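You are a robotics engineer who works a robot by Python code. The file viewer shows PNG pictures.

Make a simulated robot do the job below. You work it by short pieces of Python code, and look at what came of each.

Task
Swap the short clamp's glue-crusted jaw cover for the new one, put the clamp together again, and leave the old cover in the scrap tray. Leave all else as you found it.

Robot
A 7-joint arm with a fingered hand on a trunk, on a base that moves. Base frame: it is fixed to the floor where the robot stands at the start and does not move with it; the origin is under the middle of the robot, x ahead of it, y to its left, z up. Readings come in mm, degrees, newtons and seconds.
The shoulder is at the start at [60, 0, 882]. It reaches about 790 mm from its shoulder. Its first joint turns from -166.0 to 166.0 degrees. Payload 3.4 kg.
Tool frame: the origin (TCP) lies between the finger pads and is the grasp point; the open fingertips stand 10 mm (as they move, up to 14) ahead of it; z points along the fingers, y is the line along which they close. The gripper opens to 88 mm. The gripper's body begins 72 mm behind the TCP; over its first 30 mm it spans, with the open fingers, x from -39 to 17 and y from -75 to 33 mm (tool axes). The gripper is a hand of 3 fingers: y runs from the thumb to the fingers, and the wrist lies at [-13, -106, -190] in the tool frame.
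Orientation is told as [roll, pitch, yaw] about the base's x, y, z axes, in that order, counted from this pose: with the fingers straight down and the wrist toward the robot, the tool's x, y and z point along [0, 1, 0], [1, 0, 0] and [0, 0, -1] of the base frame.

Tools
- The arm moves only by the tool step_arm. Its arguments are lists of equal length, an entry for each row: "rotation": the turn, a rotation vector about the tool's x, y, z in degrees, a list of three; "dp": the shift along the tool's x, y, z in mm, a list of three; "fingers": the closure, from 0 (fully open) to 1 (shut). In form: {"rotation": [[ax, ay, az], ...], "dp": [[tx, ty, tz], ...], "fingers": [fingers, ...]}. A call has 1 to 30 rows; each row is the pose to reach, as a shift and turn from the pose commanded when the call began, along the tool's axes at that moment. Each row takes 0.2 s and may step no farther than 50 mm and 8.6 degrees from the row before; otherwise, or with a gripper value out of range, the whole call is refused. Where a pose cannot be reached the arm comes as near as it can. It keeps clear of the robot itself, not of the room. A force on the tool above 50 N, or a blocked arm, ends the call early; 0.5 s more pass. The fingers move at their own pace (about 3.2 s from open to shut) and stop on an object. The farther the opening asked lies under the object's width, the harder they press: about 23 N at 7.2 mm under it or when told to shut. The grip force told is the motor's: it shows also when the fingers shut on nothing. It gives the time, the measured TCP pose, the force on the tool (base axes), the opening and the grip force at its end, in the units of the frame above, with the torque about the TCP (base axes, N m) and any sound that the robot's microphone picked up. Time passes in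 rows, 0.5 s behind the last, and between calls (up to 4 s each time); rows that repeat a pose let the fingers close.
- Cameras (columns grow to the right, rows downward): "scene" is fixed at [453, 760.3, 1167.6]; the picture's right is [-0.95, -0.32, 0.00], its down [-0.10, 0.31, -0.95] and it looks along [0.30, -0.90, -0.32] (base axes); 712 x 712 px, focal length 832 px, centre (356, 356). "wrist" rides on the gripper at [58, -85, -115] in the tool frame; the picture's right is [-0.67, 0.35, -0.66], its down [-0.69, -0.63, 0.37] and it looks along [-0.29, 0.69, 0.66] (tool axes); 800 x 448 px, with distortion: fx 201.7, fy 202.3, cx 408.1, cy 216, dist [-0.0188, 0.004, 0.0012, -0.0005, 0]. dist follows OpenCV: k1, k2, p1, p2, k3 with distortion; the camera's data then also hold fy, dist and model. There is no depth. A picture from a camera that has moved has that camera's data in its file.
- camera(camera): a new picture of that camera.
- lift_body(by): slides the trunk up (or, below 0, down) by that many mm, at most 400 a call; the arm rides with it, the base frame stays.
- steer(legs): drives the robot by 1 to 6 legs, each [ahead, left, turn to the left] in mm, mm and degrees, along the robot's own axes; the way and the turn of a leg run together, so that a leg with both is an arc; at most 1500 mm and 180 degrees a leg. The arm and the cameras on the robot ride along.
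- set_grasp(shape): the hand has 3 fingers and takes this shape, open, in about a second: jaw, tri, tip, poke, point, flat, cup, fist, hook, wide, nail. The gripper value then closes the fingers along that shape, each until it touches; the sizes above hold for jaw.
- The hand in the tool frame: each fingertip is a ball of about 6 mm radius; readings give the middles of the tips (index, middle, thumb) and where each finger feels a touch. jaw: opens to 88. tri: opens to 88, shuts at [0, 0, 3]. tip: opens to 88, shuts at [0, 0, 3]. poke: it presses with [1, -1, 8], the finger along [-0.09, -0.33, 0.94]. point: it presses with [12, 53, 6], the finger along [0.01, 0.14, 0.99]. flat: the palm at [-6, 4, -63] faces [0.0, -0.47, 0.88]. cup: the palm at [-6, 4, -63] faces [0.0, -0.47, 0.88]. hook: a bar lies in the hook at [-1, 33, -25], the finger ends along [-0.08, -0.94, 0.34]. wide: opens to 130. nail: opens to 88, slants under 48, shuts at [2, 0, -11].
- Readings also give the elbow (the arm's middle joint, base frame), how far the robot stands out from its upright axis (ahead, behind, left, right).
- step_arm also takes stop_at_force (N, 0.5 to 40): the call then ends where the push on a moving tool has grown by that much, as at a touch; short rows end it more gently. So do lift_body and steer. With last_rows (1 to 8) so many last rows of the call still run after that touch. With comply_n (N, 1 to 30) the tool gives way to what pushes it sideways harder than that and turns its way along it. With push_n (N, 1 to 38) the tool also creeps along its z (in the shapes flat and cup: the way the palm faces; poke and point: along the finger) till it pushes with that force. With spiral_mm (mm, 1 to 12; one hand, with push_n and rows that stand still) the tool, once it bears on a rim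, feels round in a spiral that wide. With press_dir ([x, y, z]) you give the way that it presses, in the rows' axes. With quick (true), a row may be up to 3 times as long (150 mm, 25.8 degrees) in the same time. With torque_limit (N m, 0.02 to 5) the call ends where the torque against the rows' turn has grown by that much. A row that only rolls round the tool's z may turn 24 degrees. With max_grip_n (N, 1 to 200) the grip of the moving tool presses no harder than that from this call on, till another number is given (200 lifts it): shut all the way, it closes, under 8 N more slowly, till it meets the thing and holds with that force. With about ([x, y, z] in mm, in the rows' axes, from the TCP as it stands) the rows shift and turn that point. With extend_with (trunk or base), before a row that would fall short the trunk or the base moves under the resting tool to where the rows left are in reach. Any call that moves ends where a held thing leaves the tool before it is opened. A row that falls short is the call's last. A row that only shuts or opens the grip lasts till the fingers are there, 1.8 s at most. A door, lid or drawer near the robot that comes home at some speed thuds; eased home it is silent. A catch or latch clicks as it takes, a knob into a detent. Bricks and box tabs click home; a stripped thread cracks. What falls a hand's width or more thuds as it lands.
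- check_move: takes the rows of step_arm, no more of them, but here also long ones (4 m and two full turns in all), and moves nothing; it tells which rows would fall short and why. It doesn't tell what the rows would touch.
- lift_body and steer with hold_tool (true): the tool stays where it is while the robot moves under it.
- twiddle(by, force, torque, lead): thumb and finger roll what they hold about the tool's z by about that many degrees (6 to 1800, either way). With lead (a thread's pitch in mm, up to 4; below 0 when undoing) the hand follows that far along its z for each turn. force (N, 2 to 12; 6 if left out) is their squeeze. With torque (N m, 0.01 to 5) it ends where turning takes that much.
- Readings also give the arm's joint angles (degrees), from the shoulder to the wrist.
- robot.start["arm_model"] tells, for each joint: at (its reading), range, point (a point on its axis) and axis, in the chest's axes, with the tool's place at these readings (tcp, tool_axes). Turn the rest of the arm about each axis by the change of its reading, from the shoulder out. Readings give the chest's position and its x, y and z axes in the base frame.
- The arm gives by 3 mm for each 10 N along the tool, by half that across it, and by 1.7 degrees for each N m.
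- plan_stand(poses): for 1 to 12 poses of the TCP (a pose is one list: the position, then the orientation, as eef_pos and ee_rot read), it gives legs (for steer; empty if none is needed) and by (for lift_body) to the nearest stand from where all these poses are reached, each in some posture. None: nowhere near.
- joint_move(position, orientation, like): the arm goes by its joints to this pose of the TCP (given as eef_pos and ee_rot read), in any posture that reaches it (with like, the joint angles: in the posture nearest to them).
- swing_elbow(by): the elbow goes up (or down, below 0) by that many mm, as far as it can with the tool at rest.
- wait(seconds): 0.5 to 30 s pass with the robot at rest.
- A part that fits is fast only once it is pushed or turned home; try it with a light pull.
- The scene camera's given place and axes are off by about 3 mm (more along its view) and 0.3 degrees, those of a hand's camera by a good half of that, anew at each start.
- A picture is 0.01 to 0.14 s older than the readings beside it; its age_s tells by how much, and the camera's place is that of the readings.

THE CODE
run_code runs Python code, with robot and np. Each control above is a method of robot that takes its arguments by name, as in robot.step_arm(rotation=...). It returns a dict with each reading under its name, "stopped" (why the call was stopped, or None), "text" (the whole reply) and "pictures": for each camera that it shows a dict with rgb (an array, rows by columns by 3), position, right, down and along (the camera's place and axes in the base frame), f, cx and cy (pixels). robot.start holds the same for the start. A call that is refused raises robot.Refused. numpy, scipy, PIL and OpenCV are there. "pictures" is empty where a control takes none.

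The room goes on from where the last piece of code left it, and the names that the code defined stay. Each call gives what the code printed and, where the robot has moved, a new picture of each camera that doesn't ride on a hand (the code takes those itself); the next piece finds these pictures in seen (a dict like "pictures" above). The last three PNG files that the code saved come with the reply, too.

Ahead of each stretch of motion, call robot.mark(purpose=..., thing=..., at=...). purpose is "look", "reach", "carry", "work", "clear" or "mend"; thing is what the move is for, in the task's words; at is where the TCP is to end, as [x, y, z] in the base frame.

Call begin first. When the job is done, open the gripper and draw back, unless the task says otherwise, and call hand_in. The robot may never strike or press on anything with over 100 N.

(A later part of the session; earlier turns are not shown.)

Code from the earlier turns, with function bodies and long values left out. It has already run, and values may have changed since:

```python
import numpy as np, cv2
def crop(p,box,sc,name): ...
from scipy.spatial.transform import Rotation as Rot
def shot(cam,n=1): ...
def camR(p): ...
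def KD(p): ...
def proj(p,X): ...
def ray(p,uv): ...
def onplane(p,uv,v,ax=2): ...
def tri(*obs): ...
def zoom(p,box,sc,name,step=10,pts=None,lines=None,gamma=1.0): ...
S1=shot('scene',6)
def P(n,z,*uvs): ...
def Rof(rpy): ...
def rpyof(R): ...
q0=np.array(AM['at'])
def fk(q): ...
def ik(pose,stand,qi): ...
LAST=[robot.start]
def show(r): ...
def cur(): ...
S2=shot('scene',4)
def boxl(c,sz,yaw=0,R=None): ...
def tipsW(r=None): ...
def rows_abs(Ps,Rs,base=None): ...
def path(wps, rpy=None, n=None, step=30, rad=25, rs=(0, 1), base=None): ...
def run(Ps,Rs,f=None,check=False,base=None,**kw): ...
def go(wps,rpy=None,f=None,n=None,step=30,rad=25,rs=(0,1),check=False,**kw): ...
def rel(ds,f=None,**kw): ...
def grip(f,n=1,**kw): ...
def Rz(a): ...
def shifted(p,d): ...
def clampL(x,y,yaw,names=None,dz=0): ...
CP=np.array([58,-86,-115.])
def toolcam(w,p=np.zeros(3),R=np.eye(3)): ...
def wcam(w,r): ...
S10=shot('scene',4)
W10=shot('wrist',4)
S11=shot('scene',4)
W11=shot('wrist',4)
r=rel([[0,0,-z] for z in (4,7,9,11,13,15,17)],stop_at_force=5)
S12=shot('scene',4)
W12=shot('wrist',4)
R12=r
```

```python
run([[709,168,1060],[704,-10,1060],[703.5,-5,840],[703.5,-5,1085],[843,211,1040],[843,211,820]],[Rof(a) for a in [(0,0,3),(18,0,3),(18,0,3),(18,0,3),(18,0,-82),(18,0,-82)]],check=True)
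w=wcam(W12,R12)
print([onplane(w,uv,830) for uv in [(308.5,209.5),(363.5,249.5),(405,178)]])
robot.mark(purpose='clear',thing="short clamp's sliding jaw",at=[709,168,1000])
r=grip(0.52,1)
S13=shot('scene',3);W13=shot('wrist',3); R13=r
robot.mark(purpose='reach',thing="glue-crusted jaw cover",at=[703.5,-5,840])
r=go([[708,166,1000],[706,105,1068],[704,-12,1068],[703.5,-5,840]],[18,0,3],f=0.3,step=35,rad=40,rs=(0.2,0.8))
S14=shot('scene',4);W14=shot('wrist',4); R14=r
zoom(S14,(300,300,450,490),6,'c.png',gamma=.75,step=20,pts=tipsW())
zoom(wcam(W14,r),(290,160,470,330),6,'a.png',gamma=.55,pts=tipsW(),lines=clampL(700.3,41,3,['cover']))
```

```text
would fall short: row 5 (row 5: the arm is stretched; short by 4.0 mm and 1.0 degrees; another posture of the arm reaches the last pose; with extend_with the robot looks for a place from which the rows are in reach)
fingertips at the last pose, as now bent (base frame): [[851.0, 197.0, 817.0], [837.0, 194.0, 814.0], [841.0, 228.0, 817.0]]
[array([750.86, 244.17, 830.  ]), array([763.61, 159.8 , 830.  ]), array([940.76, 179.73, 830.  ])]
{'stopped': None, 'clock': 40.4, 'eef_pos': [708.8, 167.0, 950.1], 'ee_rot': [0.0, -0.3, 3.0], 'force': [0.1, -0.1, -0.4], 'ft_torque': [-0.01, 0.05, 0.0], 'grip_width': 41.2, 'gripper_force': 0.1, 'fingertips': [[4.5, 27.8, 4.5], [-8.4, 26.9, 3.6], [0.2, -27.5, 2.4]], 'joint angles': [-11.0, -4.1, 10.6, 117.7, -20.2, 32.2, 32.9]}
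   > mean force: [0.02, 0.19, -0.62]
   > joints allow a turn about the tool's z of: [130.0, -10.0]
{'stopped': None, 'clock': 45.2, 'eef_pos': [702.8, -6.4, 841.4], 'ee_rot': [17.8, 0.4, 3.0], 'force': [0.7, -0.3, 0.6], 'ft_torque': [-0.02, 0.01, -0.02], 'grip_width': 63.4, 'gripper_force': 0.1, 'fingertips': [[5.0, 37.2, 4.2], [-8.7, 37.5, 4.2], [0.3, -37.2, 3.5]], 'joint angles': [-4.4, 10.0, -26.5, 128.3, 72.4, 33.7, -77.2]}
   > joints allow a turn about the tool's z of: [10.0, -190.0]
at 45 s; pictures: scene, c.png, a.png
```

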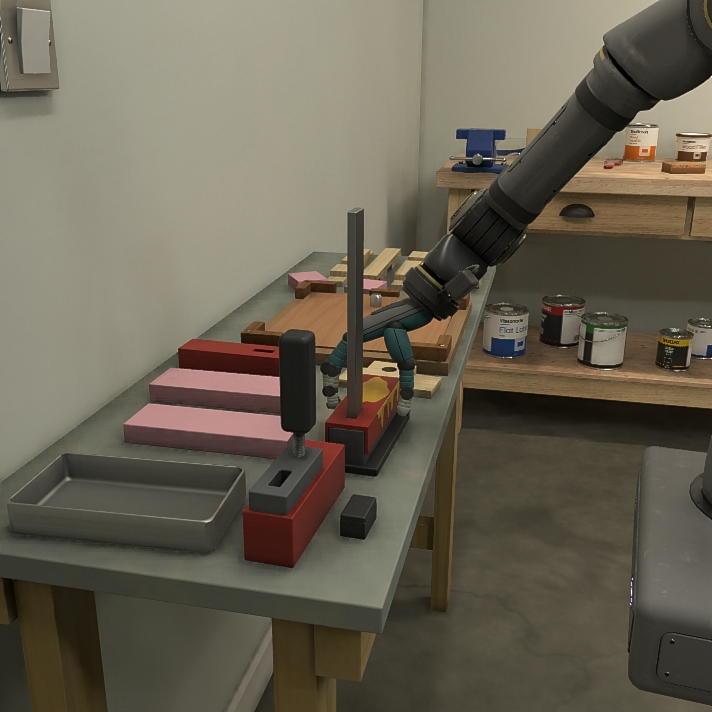

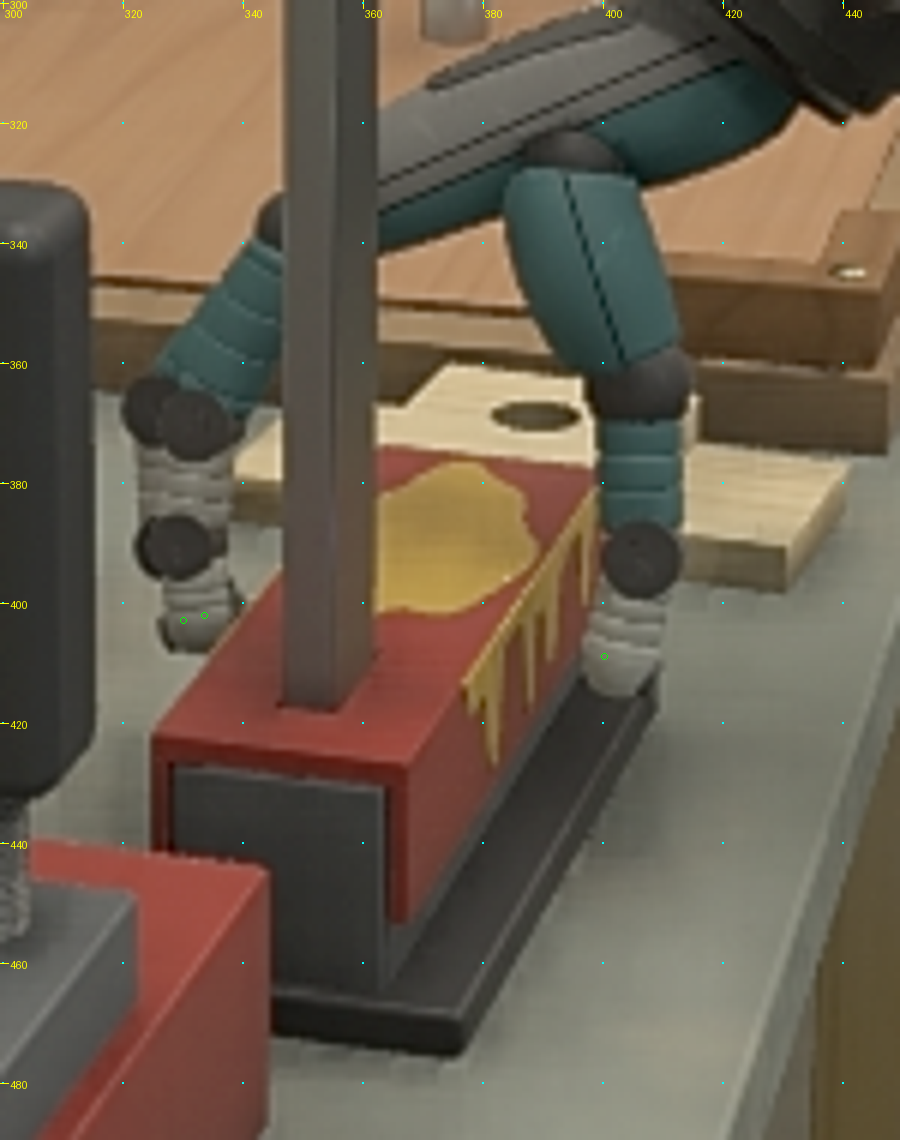

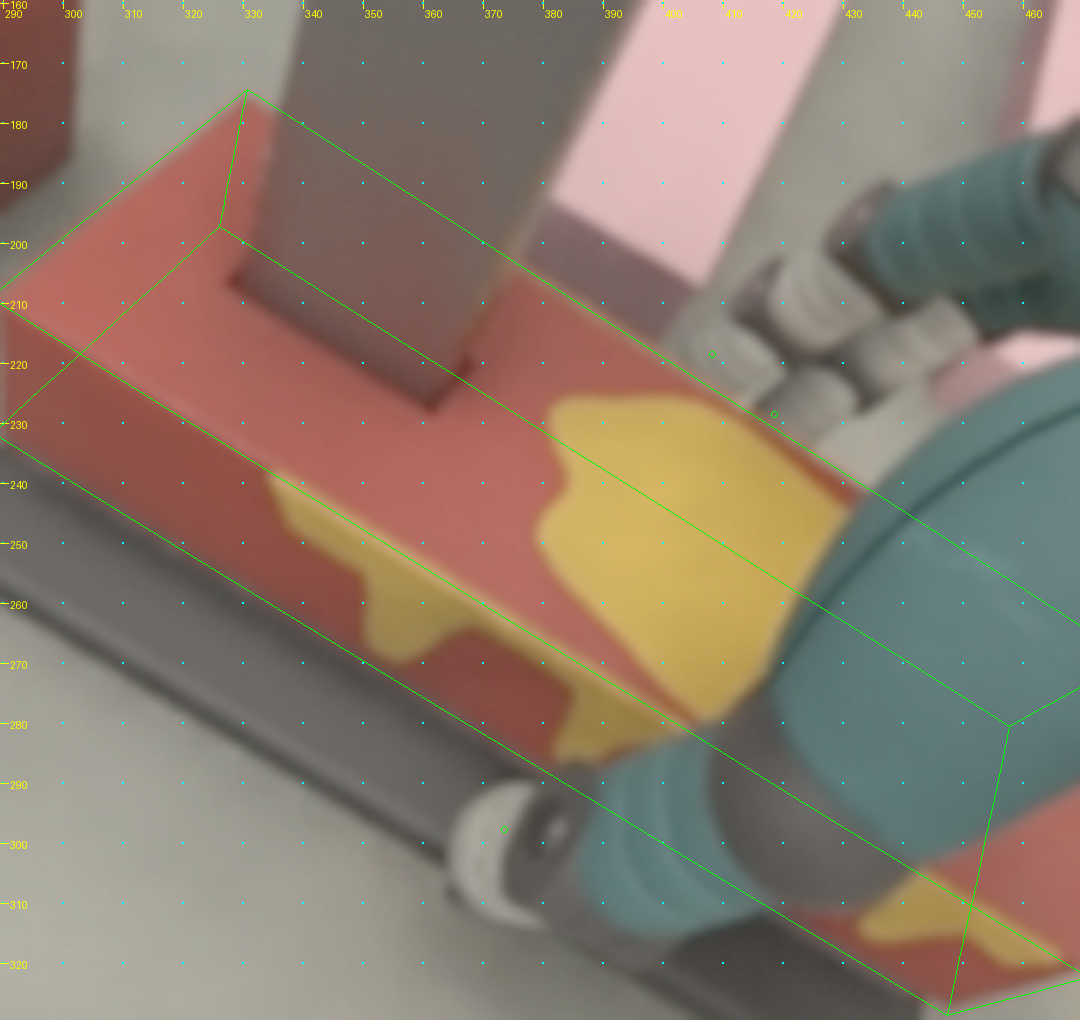

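```python
r=rel([[0.7,0,-1]]*2,[0.38,1.0],max_grip_n=20)
S15=shot('scene',4);W15=shot('wrist',4); R15=r
robot.mark(purpose='work',thing="glue-crusted jaw cover",at=[703.5,-6,1082])
r=rel([[0,0,z] for z in (2,4,7,10,14)],stop_at_force=14)
S16=shot('scene',4);W16=shot('wrist',4); R16=r
zoom(S16,(300,300,450,490),6,'c.png',gamma=.75,step=20,pts=tipsW())
zoom(wcam(W16,r),(270,150,470,340),5,'a.png',gamma=.55)
```

```text
{'stopped': None, 'clock': 47.3, 'eef_pos': [702.6, -5.1, 839.1], 'ee_rot': [17.9, 0.4, 2.7], 'force': [1.6, 0.7, -0.1], 'ft_torque': [-0.01, 0.04, 0.01], 'grip_width': 35.7, 'gripper_force': 20.2, 'fingertips': [[6.1, 23.7, 2.7], [-9.0, 23.3, 3.5], [-0.2, -25.6, 1.4]], 'joint angles': [-4.4, 10.3, -26.4, 128.1, 72.7, 33.8, -77.4]}
   > touch: [[6.2, 19.8, 2.8], [-8.8, 20.7, 2.9], [-0.3, -24.0, 2.1]]
   > joints allow a turn about the tool's z of: [10.0, -190.0]
{'stopped': None, 'clock': 48.8, 'eef_pos': [703.5, -4.8, 853.4], 'ee_rot': [17.9, 0.4, 2.7], 'force': [2.1, -0.1, -0.5], 'ft_torque': [-0.01, 0.02, -0.02], 'grip_width': 35.1, 'gripper_force': 19.7, 'fingertips': [[6.1, 23.7, 2.7], [-9.0, 23.3, 3.5], [-0.2, -25.6, 1.4]], 'joint angles': [-5.1, 8.0, -27.0, 127.6, 67.9, 34.0, -72.5]}
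   > touch: [[5.7, 21.1, 3.0], [-9.1, 21.9, 2.8], [0.7, -23.4, 1.7]]
   > joints allow a turn about the tool's z of: [10.0, -190.0]
at 49 s; pictures: scene, c.png, a.png
```

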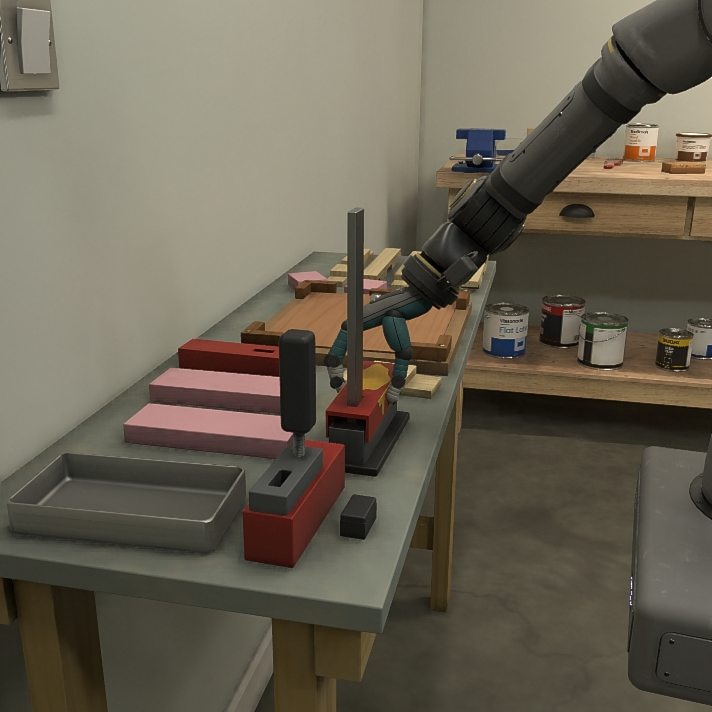

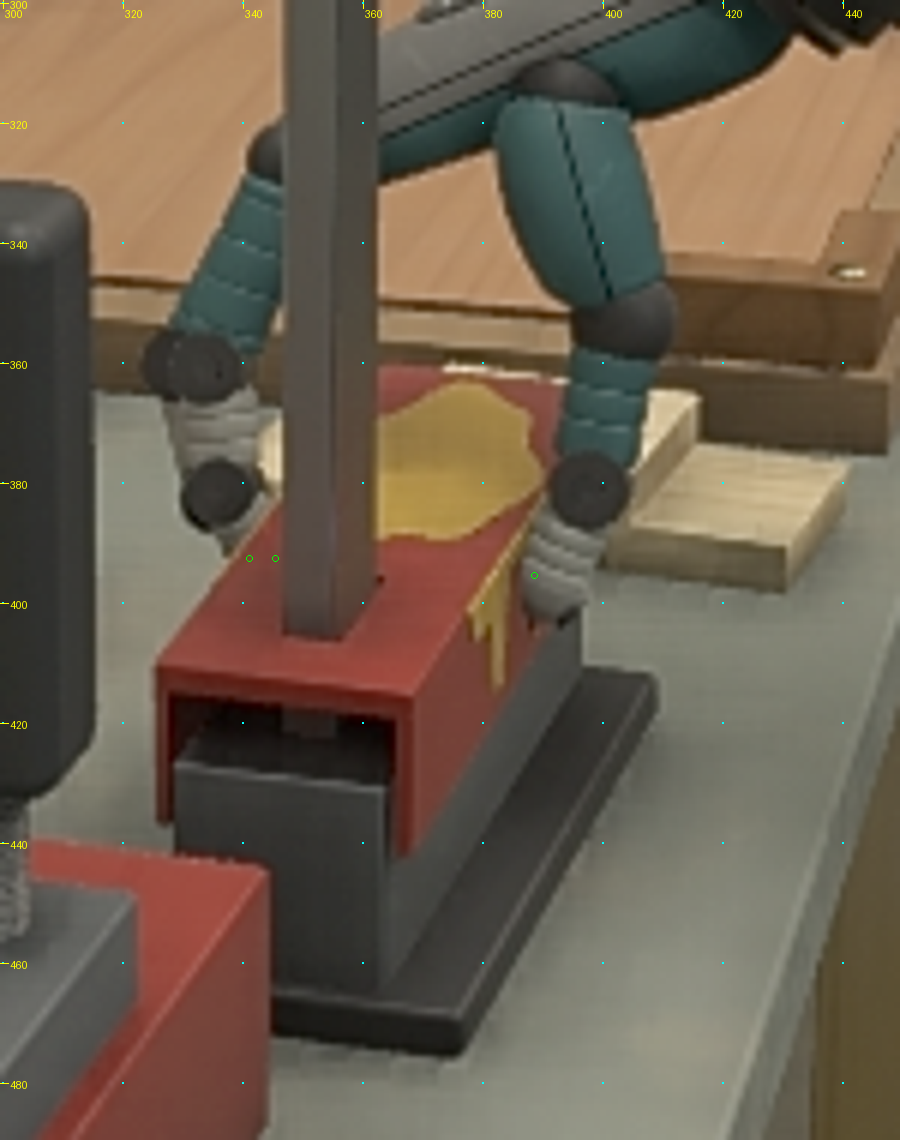

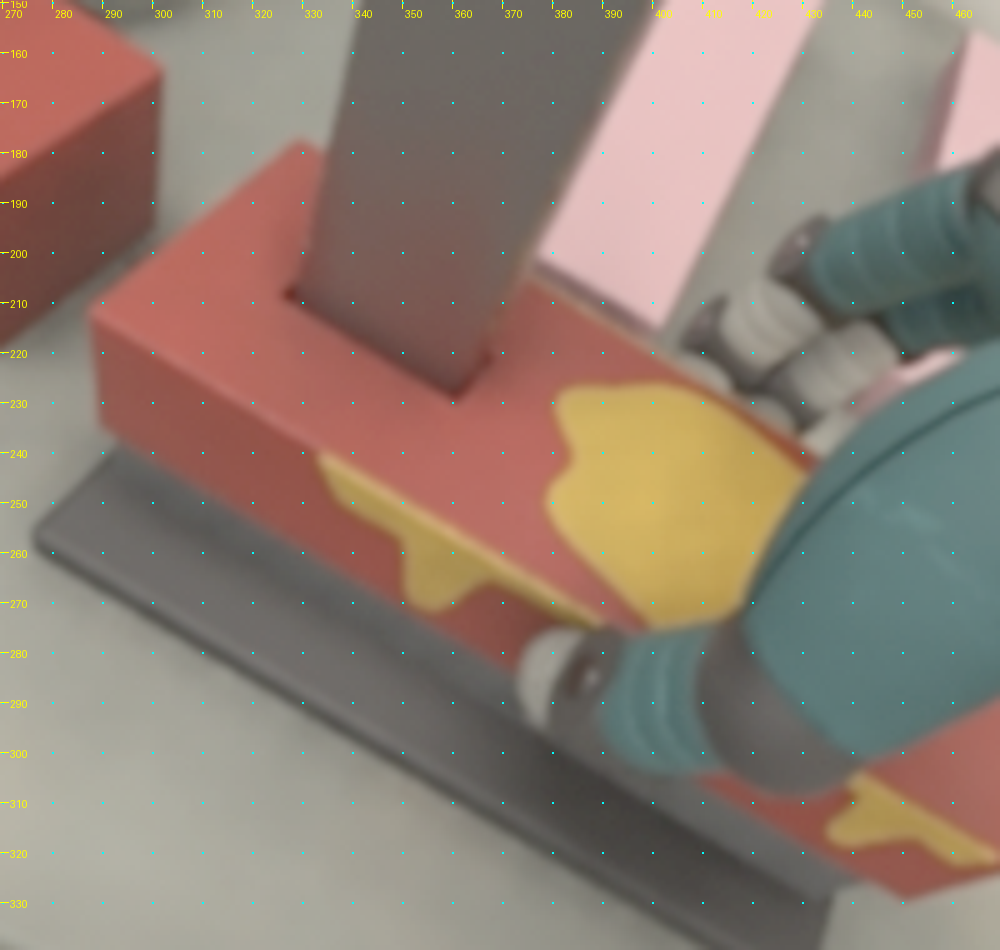

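```python
RC=[Rof([17.9,0.2,2.75])]
def cur(): return np.array(LAST[0]['eef_pos'],float),RC[0]
_run=run
def run(Ps,Rs,f=None,check=False,base=None,**kw):
    r=_run(Ps,Rs,f,check,base,**kw)
    if not check:
        turn=Rot.from_matrix(RC[0].T@Rs[-1]).magnitude()
        RC[0]=Rof(r['ee_rot']) if (r['stopped'] and turn>1e-3) else Rs[-1]
    return r
r=rel([[0.6,0,z] for z in np.linspace(0,222,13)[1:]],stop_at_force=5)
S17=shot('scene',4);W17=shot('wrist',4); R17=r
zoom(S17,(300,110,450,260),6,'c.png',gamma=.75,step=20,pts=tipsW())
zoom(wcam(W17,r),(270,150,470,340),5,'a.png',gamma=.55)
```

```text
{'stopped': None, 'clock': 58.1, 'eef_pos': [703.7, -3.5, 1074.9], 'ee_rot': [17.8, 0.1, 2.4], 'force': [0.5, 0.1, 0.2], 'ft_torque': [0.01, 0.01, -0.06], 'grip_width': 33.5, 'gripper_force': 19.8, 'fingertips': [[3.9, 23.1, 3.3], [-9.0, 23.3, 3.5], [-0.2, -25.6, 1.4]], 'joint angles': [-4.9, -8.7, -22.9, 101.0, 27.1, 58.8, -23.2]}
   > touch: [[3.8, 21.6, 3.1], [-9.2, 20.7, 3.1], [0.0, -23.3, 2.1]]
   > joints allow a turn about the tool's z of: [110.0, -90.0]
at 58 s; pictures: scene, c.png, a.png
```

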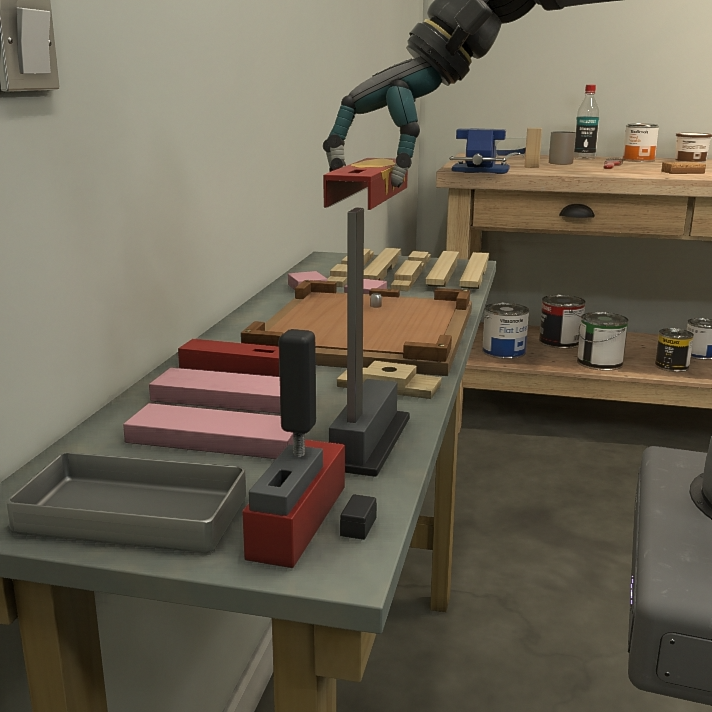

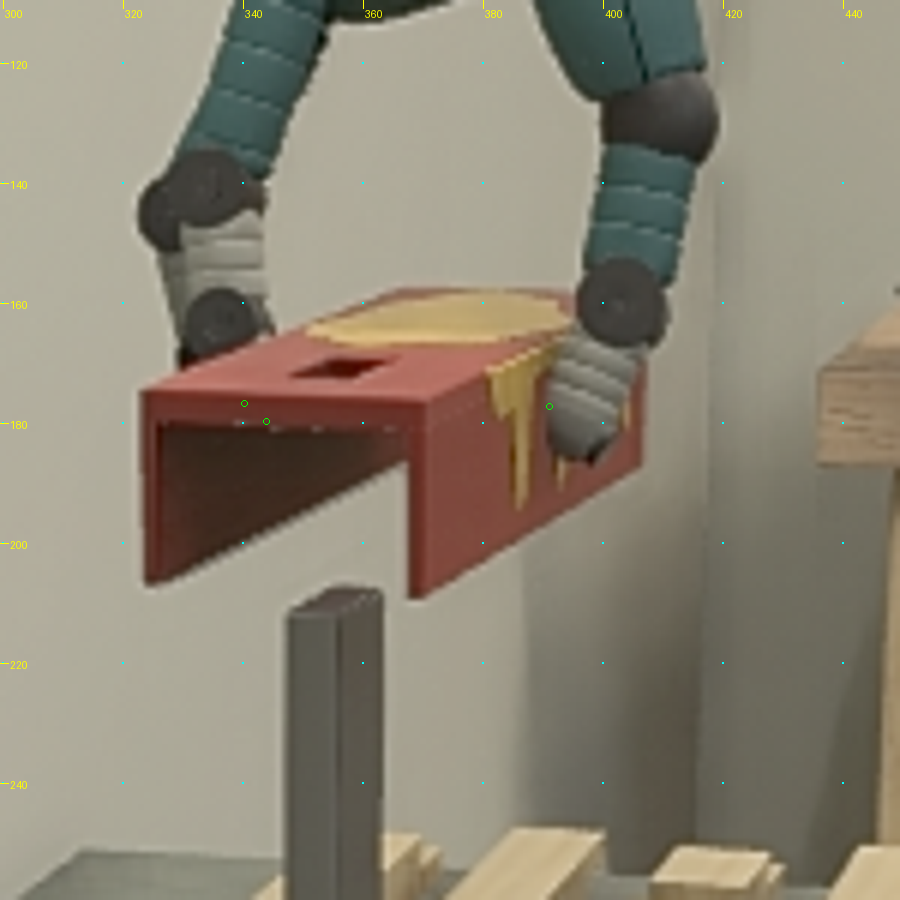

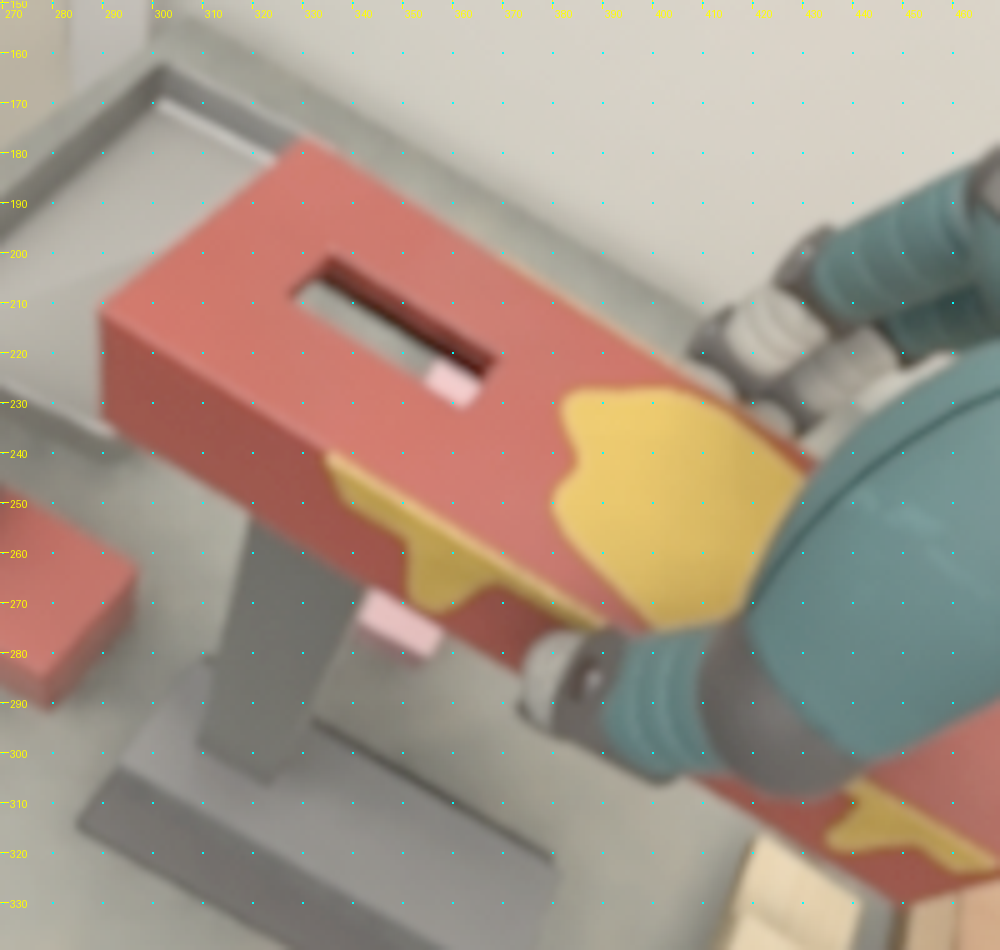

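```python
robot.mark(purpose='carry',thing="glue-crusted jaw cover",at=[841,211,821])
Ps,Rs=path([[712,8,1090],[795,140,1080],[841,211,950],[841,211,832]],[17.9,0.2,-82],step=32,rad=50,rs=(0.03,0.75))
print(len(Ps))
ro,dp=rows_abs(Ps,Rs); t=robot.check_move(rotation=ro,dp=dp,fingers=[1]*len(dp))['text']; print(t)
if t.startswith('every'):
    r=run(Ps,Rs)
    S18=shot('scene',2);W18=shot('wrist',2); R18=r
    crop(W18,(150,50,650,448),2.4,'a.png')
```

```text
20
every row is in reach
fingertips at the last pose, as now bent (base frame): [[849.0, 186.0, 831.0], [836.0, 184.0, 827.0], [838.0, 235.0, 831.0]]
{'stopped': None, 'clock': 63.4, 'eef_pos': [840.6, 207.7, 832.4], 'ee_rot': [17.8, 0.2, -81.8], 'force': [1.3, 0.4, 0.3], 'ft_torque': [0.03, 0.0, -0.01], 'grip_width': 33.5, 'gripper_force': 19.6, 'fingertips': [[5.4, 23.4, 2.8], [-9.0, 23.3, 3.5], [1.4, -25.7, 2.3]], 'joint angles': [-31.7, 51.0, -0.6, 63.6, -42.3, 71.9, 135.3]}
   > touch: [[4.6, 21.3, 2.6], [-9.3, 21.2, 3.1], [0.5, -22.6, 2.2]]
   > joints allow a turn about the tool's z of: [30.0, -80.0]
at 63 s; pictures: scene, a.png
```

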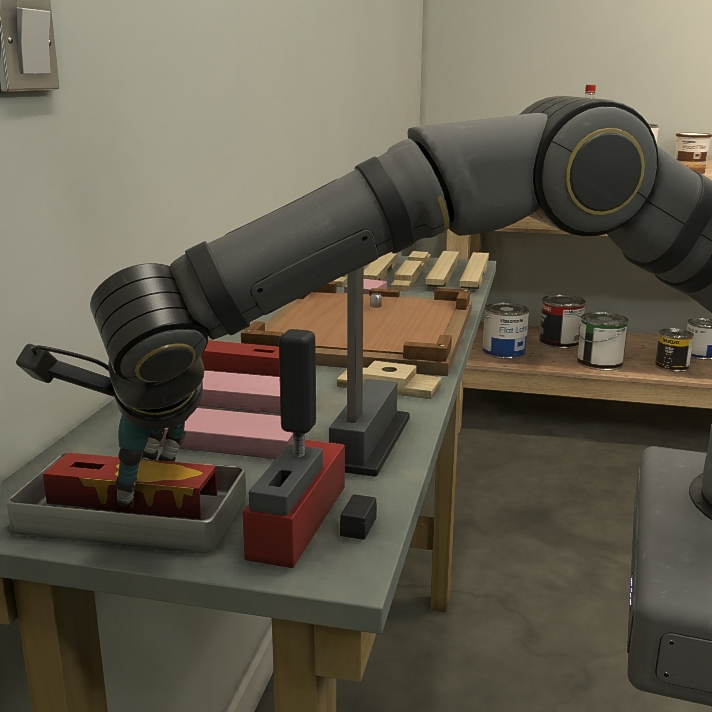

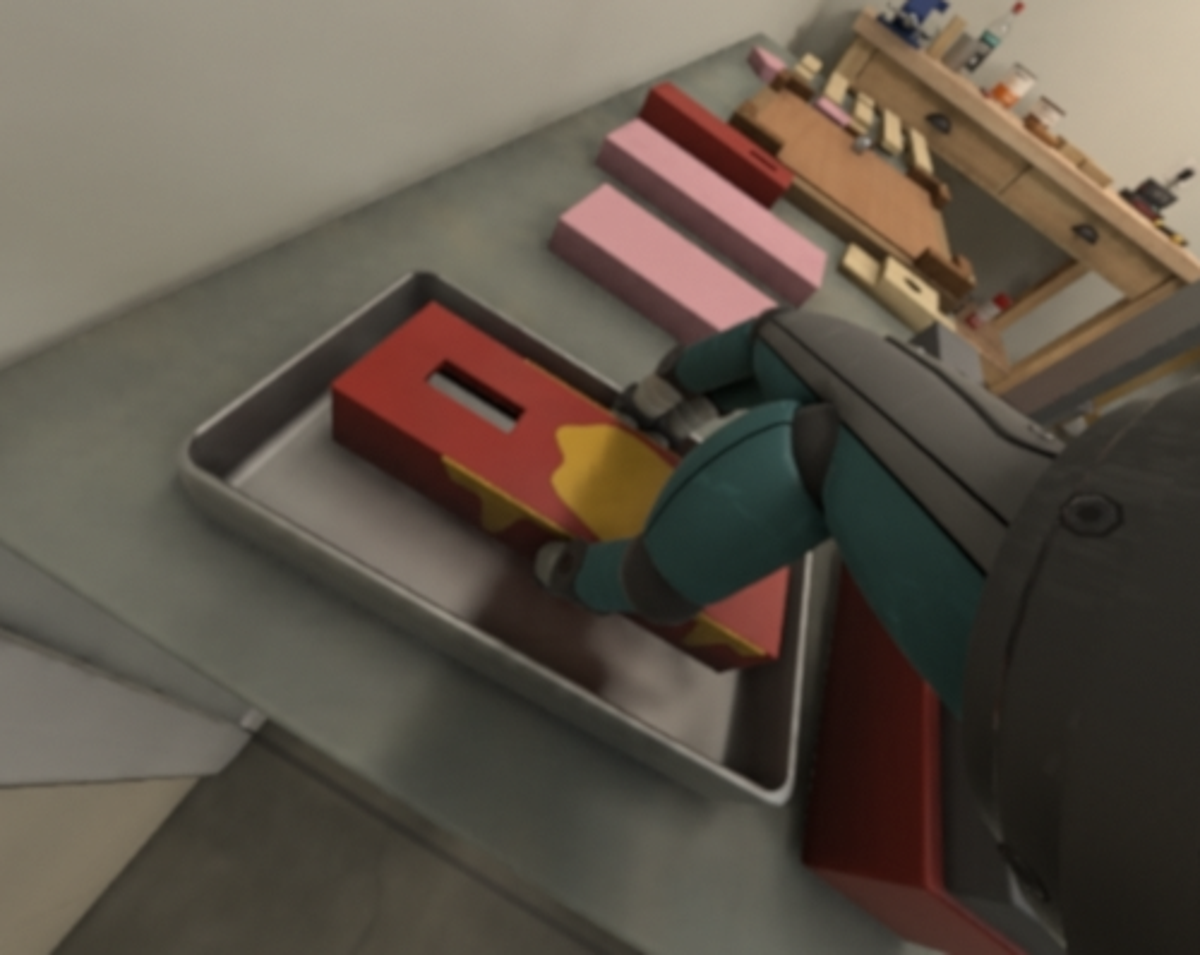

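```python
r=rel([[0,min(z/3,2.5),-z] for z in (4,7,9,11,13,15,17)],stop_at_force=3)
if r['stopped']:
    robot.mark(purpose='clear',thing="glue-crusted jaw cover",at=[841,211,900])
    r=grip(0.40,1)
W19=shot('wrist',2); R19=r
crop(W19,(150,50,650,448),2.4,'a.png')
# plan the next stand
for st in [(370,-170,0,90),(380,-150,0,90),(360,-190,0,90),(380,-200,0,90)]:
    print(st);q=q0.copy()
    for ps in [[760,-100,1090,0,0,30],[900,-150,1000,0,0,70],[932,-162,880,0,0,92],[932,-162,818,0,0,92],[703,0,1080,0,0,3],[703,0,838,0,0,3],[709,168,950,0,0,3],[654,163,812,0,0,3]]:
        q,e,el=ik(ps,st,q);print('  ',ps,q.round(0),round(e,1),el.round(0))
print([onplane(S2,uv,y,1) for uv,y in [((645,447),-150),((640,560),200),((627,680),210)]])
```

```text
{'stopped': "stopped in row 7: the force on the tool changed by as much as was asked; the commanded pose now lies on the row's line, as far along as the tool got", 'clock': 65.2, 'eef_pos': [840.2, 211.8, 821.9], 'ee_rot': [17.8, 0.2, -81.8], 'force': [0.0, 0.6, -0.1], 'ft_torque': [0.01, -0.01, 0.01], 'grip_width': 33.5, 'gripper_force': 20.3, 'fingertips': [[5.4, 23.4, 2.8], [-9.0, 23.3, 3.5], [-0.1, -26.1, 1.7]], 'joint angles': [-32.0, 52.7, -0.8, 62.5, -42.2, 71.6, 135.9]}
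   > touch: [[4.8, 20.2, 3.4], [-8.7, 20.6, 3.1], [-0.3, -24.0, 1.8]]
   > joints allow a turn about the tool's z of: [30.0, -80.0]
   > stopped in row 7: the force on the tool changed by as much as was asked; the commanded pose now lies on the row's line, as far along as the tool got
{'stopped': None, 'clock': 66.9, 'eef_pos': [839.8, 212.1, 821.7], 'ee_rot': [17.8, 0.2, -81.8], 'force': [0.7, 1.3, 0.8], 'ft_torque': [-0.02, -0.02, -0.04], 'grip_width': 52.4, 'gripper_force': 0.1, 'fingertips': [[4.7, 32.4, 3.5], [-9.8, 31.9, 2.0], [0.0, -32.6, 2.7]], 'joint angles': [-32.1, 52.7, -0.8, 62.7, -42.2, 71.5, 136.0]}
   > mean force: [0.01, 0.41, 0.36]
   > touch: [-, [-10.0, 49.7, -11.1], -]
   > joints allow a turn about the tool's z of: [30.0, -80.0]
(370, -170, 0, 90)
   [760, -100, 1090, 0, 0, 30] [-12. -22.  -7. 108.  14.  60. -29.] 0.0 [ 368. -188. 1226.]
   [900, -150, 1000, 0, 0, 70] [  2.  25. -12.  72.  43.  81. -89.] 0.0 [ 571. -183. 1193.]
   [932, -162, 880, 0, 0, 92] [  15.   49.    8.   57.   31.   84. -107.] 0.0 [ 643. -221. 1117.]
   [932, -162, 818, 0, 0, 92] [  18.   54.   14.   61.   26.   76. -110.] 0.0 [ 651. -235. 1099.]
   [703, 0, 1080, 0, 0, 3] [ 25. -40.  39. 113.  19.  63.   9.] 0.0 [ 305.  -89. 1187.]
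   [703, 0, 838, 0, 0, 3] [ 33. -30.  70. 147.  23.  14.  18.] 0.0 [ 346.  -78. 1203.]
   [709, 168, 950, 0, 0, 3] [ 48. -40.  88. 106.  19.  47.  37.] 0.0 [ 346.  -24. 1173.]
   [654, 163, 812, 0, 0, 3] [ 44. -49. 102. 122.  29.  30.  44.] 0.0 [ 310.   -5. 1136.]
(380, -150, 0, 90)
   [760, -100, 1090, 0, 0, 30] [-12. -24. -11. 110.  14.  62. -32.] 0.0 [ 367. -173. 1223.]
   [900, -150, 1000, 0, 0, 70] [  1.  24. -17.  74.  44.  83. -93.] 0.0 [ 577. -163. 1196.]
   [932, -162, 880, 0, 0, 92] [  16.   47.    6.   59.   32.   85. -110.] 0.0 [ 647. -206. 1124.]
   [932, -162, 818, 0, 0, 92] [  23.   53.   18.   63.   23.   75. -111.] 0.0 [ 654. -229. 1104.]
   [703, 0, 1080, 0, 0, 3] [ 25. -44.  35. 116.  22.  64.   4.] 0.0 [ 303.  -64. 1178.]
   [703, 0, 838, 0, 0, 3] [ 22. -22.  58. 147. -10.  16.  46.] 16.1 [ 377.  -94. 1220.]
   [709, 168, 950, 0, 0, 3] [ 39. -24.  88. 111.  -6.  45.  55.] 0.0 [ 382.  -58. 1211.]
   [654, 163, 812, 0, 0, 3] [ 42. -40. 104. 128.  10.  25.  59.] 0.0 [ 334.  -11. 1167.]
(360, -190, 0, 90)
   [760, -100, 1090, 0, 0, 30] [-11. -19.  -4. 106.  14.  59. -26.] 0.0 [ 369. -203. 1229.]
   [900, -150, 1000, 0, 0, 70] [  3.  27.  -8.  70.  40.  79. -86.] 0.0 [ 568. -202. 1189.]
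   [932, -162, 880, 0, 0, 92] [  13.   51.   10.   53.   29.   83. -104.] 0.0 [ 640. -236. 1109.]
   [932, -162, 818, 0, 0, 92] [  16.   56.   15.   57.   25.   75. -107.] 0.0 [ 648. -247. 1091.]
   [703, 0, 1080, 0, 0, 3] [ 27. -38.  44. 110.  18.  62.  12.] 0.0 [ 308. -105. 1193.]
   [703, 0, 838, 0, 0, 3] [ 40. -30.  78. 142.  23.  15.  21.] 0.0 [ 346.  -84. 1200.]
   [709, 168, 950, 0, 0, 3] [ 55. -42.  93. 100.  21.  49.  37.] 0.0 [ 348.  -28. 1165.]
   [654, 163, 812, 0, 0, 3] [ 49. -52. 104. 117.  30.  32.  44.] 0.0 [ 308.  -11. 1127.]
(380, -200, 0, 90)
   [760, -100, 1090, 0, 0, 30] [-13. -23.  -3. 109.  13.  59. -23.] 0.0 [ 372. -218. 1225.]
   [900, -150, 1000, 0, 0, 70] [ -2.  22. -12.  77.  42.  77. -87.] 0.0 [ 568. -204. 1202.]
   [932, -162, 880, 0, 0, 92] [  11.   44.    7.   64.   33.   80. -107.] 0.0 [ 644. -237. 1134.]
   [932, -162, 818, 0, 0, 92] [  15.   50.   12.   68.   29.   72. -110.] 0.0 [ 655. -250. 1115.]
   [703, 0, 1080, 0, 0, 3] [ 22. -39.  42. 111.  15.  63.  17.] 0.0 [ 316. -126. 1191.]
   [703, 0, 838, 0, 0, 3] [ 33. -33.  77. 144.  20.  17.  28.] 0.0 [ 347. -100. 1196.]
   [709, 168, 950, 0, 0, 3] [ 52. -42.  93. 100.  19.  50.  41.] 0.0 [ 359.  -43. 1165.]
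   [654, 163, 812, 0, 0, 3] [ 46. -51. 105. 116.  27.  33.  50.] 0.0 [ 320.  -27. 1128.]
[array([ 419.66, -150.  ,  768.92]), array([426.44, 200.  , 833.36]), array([425.33, 210.  , 735.82])]
at 67 s; pictures: scene, a.png
```

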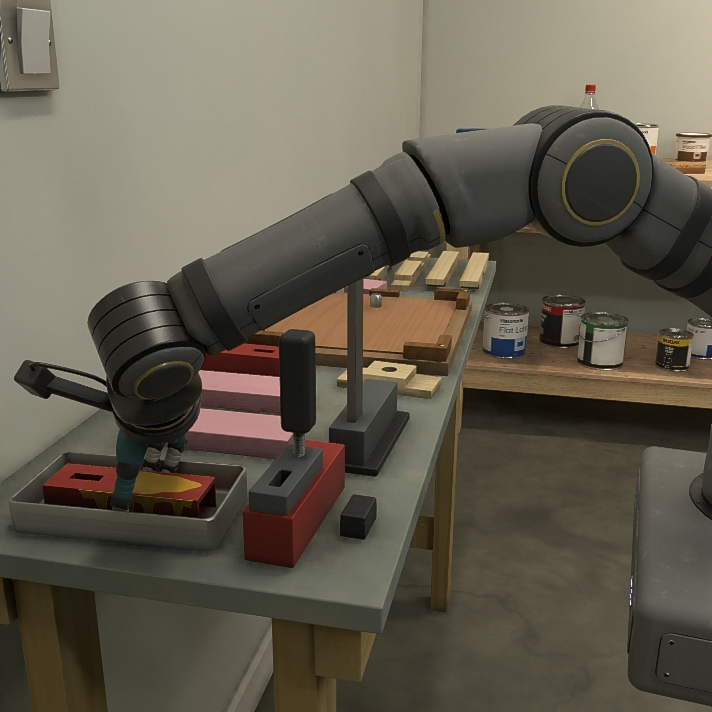

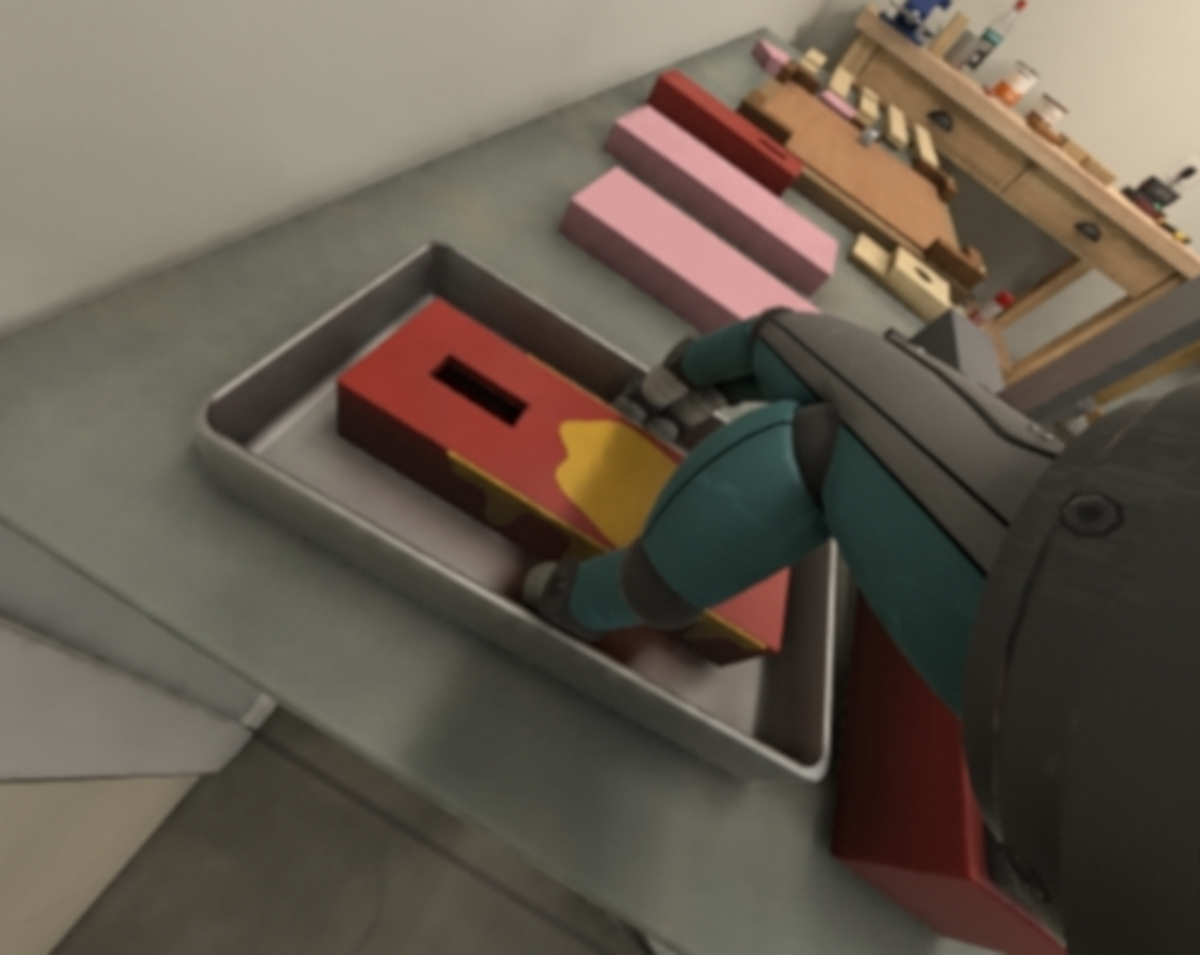

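```python
print('jig block',[onplane(S1,uv,y,1) for uv,y in [((240.5,332.5),-198),((280,335.5),-204)]])
robot.mark(purpose='reach',thing="new jaw cover",at=[960,-161,818])
Ps,Rs=path([[840,214,880],[815,185,1015],[790,100,1025],[815,40,990]],None,n=30,rad=45)
t=np.arange(1,31)/30; u=np.clip((t-0.15)/0.85,0,1); u=0.75*u+0.25*(3*u*u-2*u**3)
a0=rpyof(RC[0]); Rs=[Rof(a0+(np.array([-8,0,92])-a0)*k) for k in u]
fs=[0.4]*5+[0.33]*25
ro,dp=rows_abs(Ps,Rs); t=robot.check_move(rotation=ro,dp=dp,fingers=fs)['text']; print(t)
for p,R in list(zip(Ps,Rs))[::2]:
    print(p.round(0),rpyof(R).round(0),'wrist',(p+R@[-13,-106,-190]).round(0),'flange',(p+R@[-13,-55,-122]).round(0),'cam',(p+R@CP).round(0))
```

```text
jig block [array([ 942.21, -198.  ,  837.22]), array([ 887.28, -204.  ,  836.78])]
every row is in reach
fingertips at the last pose, as now bent (base frame): [[810.0, 71.0, 987.0], [824.0, 72.0, 989.0], [817.0, 7.0, 988.0]]
[840. 212. 828.] [ 18.   0. -82.] wrist [ 755.  307. 1005.] flange [783. 259. 940.] cam [848. 300. 956.]
[840. 213. 844.] [ 18.   0. -82.] wrist [ 755.  307. 1021.] flange [783. 260. 956.] cam [848. 300. 971.]
[840. 213. 863.] [ 18.   0. -79.] wrist [ 752.  304. 1041.] flange [781. 258. 976.] cam [844. 301. 991.]
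[838. 211. 886.] [ 16.   0. -68.] wrist [ 739.  285. 1065.] flange [ 775.  245. 1000.] cam [ 828.  300. 1012.]
[834. 207. 910.] [ 14.   0. -55.] wrist [ 726.  261. 1092.] flange [ 769.  228. 1026.] cam [ 809.  294. 1036.]
[830. 202. 936.] [ 12.   0. -42.] wrist [ 716.  233. 1119.] flange [ 764.  210. 1053.] cam [ 788.  284. 1061.]
[825. 196. 963.] [ 10.   0. -27.] wrist [ 710.  204. 1148.] flange [ 761.  191. 1081.] cam [ 766.  269. 1086.]
[819. 188. 990.] [  8.   0. -12.] wrist [ 708.  174. 1177.] flange [ 759.  171. 1109.] cam [ 744.  248. 1112.]
[ 811.  170. 1010.] [5. 0. 3.] wrist [ 708.  134. 1199.] flange [ 758.  143. 1131.] cam [ 723.  213. 1130.]
[ 803.  145. 1020.] [ 3.  0. 18.] wrist [ 710.   90. 1209.] flange [ 757.  110. 1141.] cam [ 705.  167. 1138.]
[ 797.  119. 1021.] [ 1.  0. 34.] wrist [ 718.   48. 1211.] flange [ 760.   77. 1143.] cam [ 695.  119. 1137.]
[ 797.   94. 1017.] [-1.  0. 48.] wrist [ 732.   10. 1208.] flange [ 767.   47. 1140.] cam [ 694.   71. 1131.]
[ 801.   74. 1010.] [-4.  0. 62.] wrist [ 753.  -20. 1200.] flange [ 780.   23. 1132.] cam [ 703.   28. 1121.]
[ 808.   58. 1000.] [-5.  0. 75.] wrist [ 775.  -43. 1191.] flange [ 795.    5. 1123.] cam [ 719.   -7. 1109.]
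[813.  45. 993.] [-7.  0. 87.] wrist [ 796.  -60. 1183.] flange [ 807.  -10. 1116.] cam [ 736.  -37. 1100.]
at 67 s; pictures: scene
```

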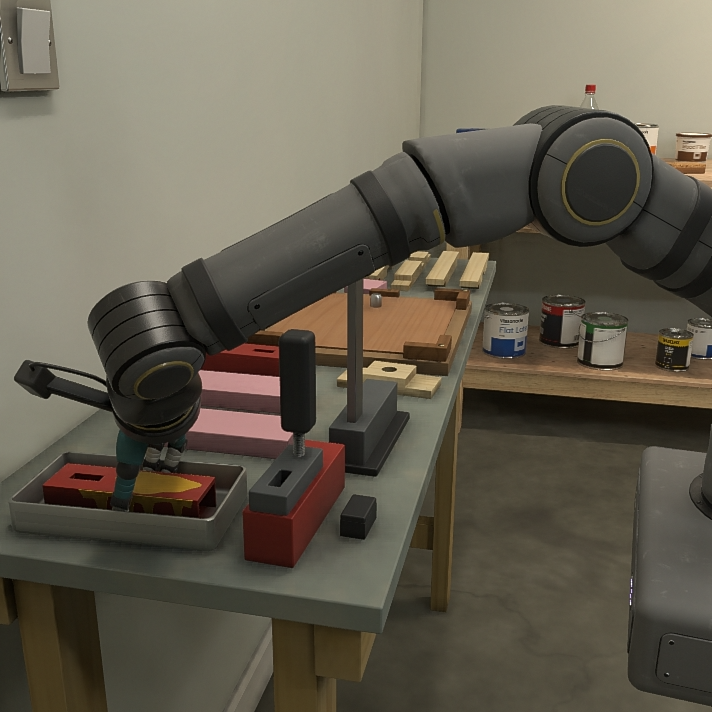

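```python
r=run(Ps,Rs,fs)
print(r['elbow'])
if not r['stopped']:
    r=show(robot.steer(legs=[[130,-200,0]]))
    print(r['robot x, y, heading'],r['elbow'])
    RC[0]=Rof(r['ee_rot'])
S20=shot('scene',4);W20=shot('wrist',4); R20=r
crop(W20,(150,50,650,448),2.4,'a.png')
```

```text
{'stopped': None, 'clock': 73.9, 'eef_pos': [814.2, 39.2, 990.9], 'ee_rot': [-8.1, 0.1, 92.0], 'force': [0.4, -0.2, -0.3], 'ft_torque': [0.01, -0.02, 0.02], 'grip_width': 58.1, 'gripper_force': 0.1, 'fingertips': [[4.9, 35.9, 2.6], [-9.1, 35.9, 2.9], [0.3, -35.5, 2.8]], 'joint angles': [30.8, 44.1, 40.7, 51.8, 10.2, 85.9, -95.3]}
   > joints allow a turn about the tool's z of: [90.0, -20.0]
[496.8, -52.1, 1139.7]
{'stopped': None, 'clock': 75.8, 'eef_pos': [940.6, -162.8, 991.4], 'ee_rot': [-8.2, 0.2, 91.8], 'force': [-0.3, 0.1, 0.4], 'ft_torque': [0.0, 0.01, -0.01], 'grip_width': 58.1, 'gripper_force': 0.1, 'fingertips': [[4.9, 35.9, 2.6], [-9.1, 35.9, 2.9], [0.3, -35.5, 2.8]], 'joint angles': [30.8, 44.1, 40.7, 51.8, 10.2, 85.9, -95.2]}
[376.6, -171.7, -0.3] [619.8, -254.6, 1139.2]
at 76 s; pictures: scene, a.png
```

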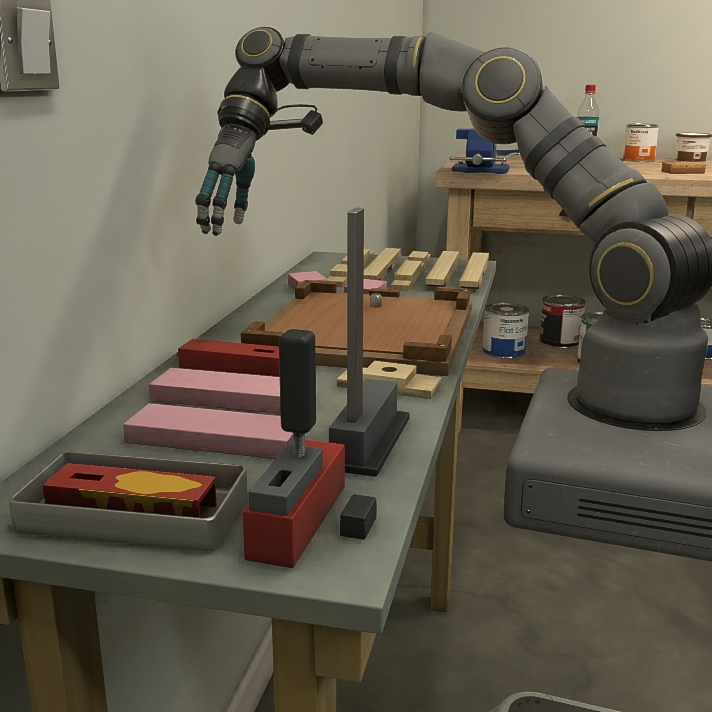

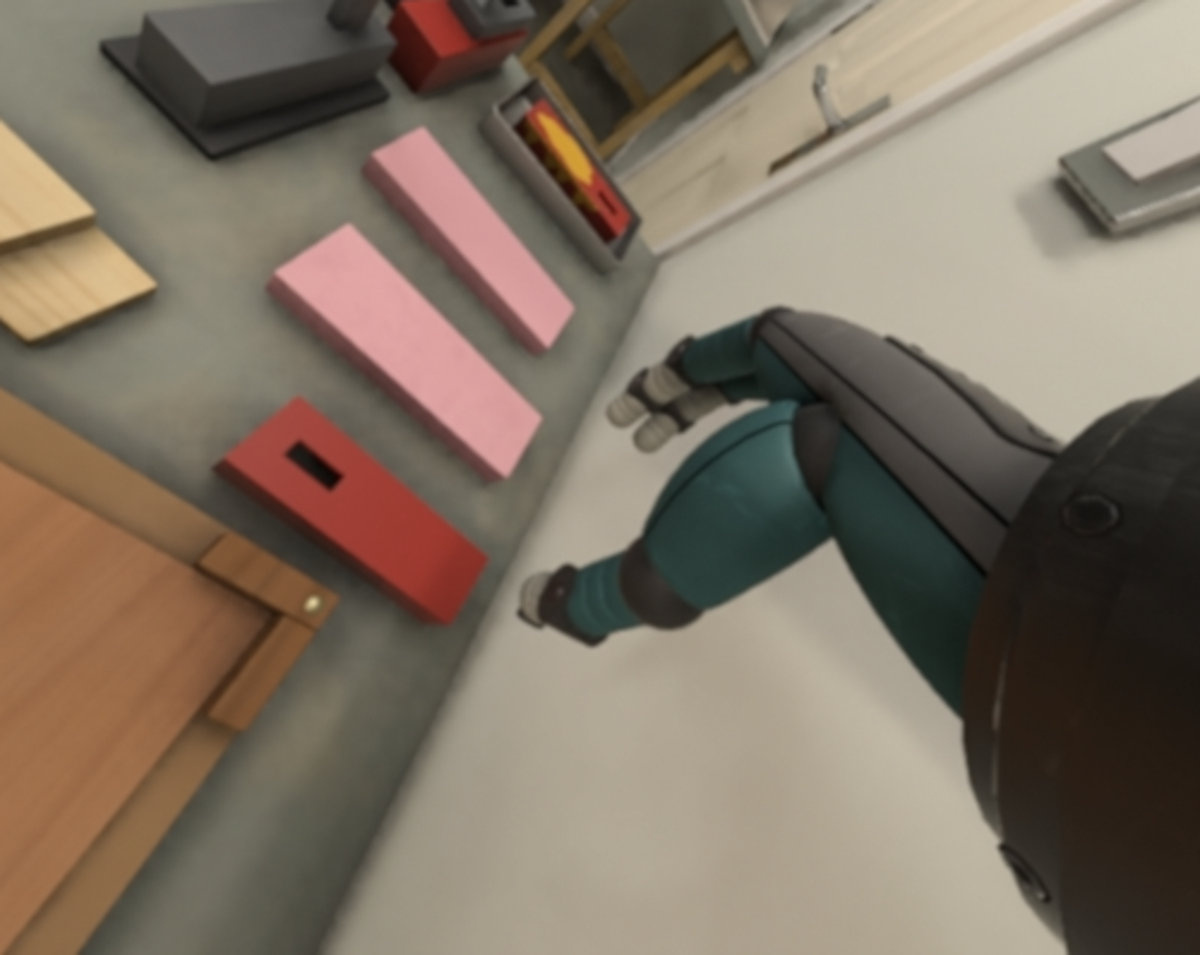

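```python
w=wcam(W20,R20)
c=lambda x,y:(150+x/2.4-.5,50+y/2.4-.5)
Sc=shifted(S1,[1.7,0.6,0])
for n,a,b in [('far+',(177.5,348),c(488,561)),('far-',(192,338.3),c(450,624)),('near-',(290.3,347.6),c(221,461)),('near+',(279.3,358.2),c(300,396)),('blk',(240.5,332.5),c(340,598))]:
    print(n,tri((Sc,a),(w,b)),onplane(w,b,837 if n=='blk' else 828))
print([onplane(w,c(*k),828) for k in [(286,454),(301,440),(344,475),(331,491)]])
print([onplane(w,c(*k),837) for k in [(229,532),(244,731)]])
zoom(w,(225,200,385,330),7,'a.png',gamma=.7,lines=boxl([935,-160.5,813.8],[42,141,28.5],92.2))
```

```text
far+ (array([1002.7, -132.6,  829.5]), [array([-0.1, -0.1]), array([-0.1, -0. ])]) [1003.64 -131.83  828.  ]
far- (array([1004.2, -173. ,  830.4]), [array([-0.1, -0.1]), array([-0.2, -0. ])]) [1005.61 -172.2   828.  ]
near- (array([ 866.1, -183.1,  828.7]), [array([-0.2, -0. ]), array([-0.3, -0.1])]) [ 866.32 -182.85  828.  ]
near+ (array([ 863. , -139.1,  828.9]), [array([-0.8, -0.1]), array([-0.9, -0.4])]) [ 863.93 -138.26  828.  ]
blk (array([ 944.6, -197.3,  837.4]), [array([-0.5, -0.2]), array([-0.7, -0.2])]) [ 945.45 -196.89  837.  ]
[array([ 881.27, -162.87,  828.  ]), array([ 880.62, -153.48,  828.  ]), array([ 907.14, -151.84,  828.  ]), array([ 908.49, -161.74,  828.  ])]
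[array([ 890.62, -203.26,  837.  ]), array([ 951.04, -251.83,  837.  ])]
at 76 s; pictures: a.png
```

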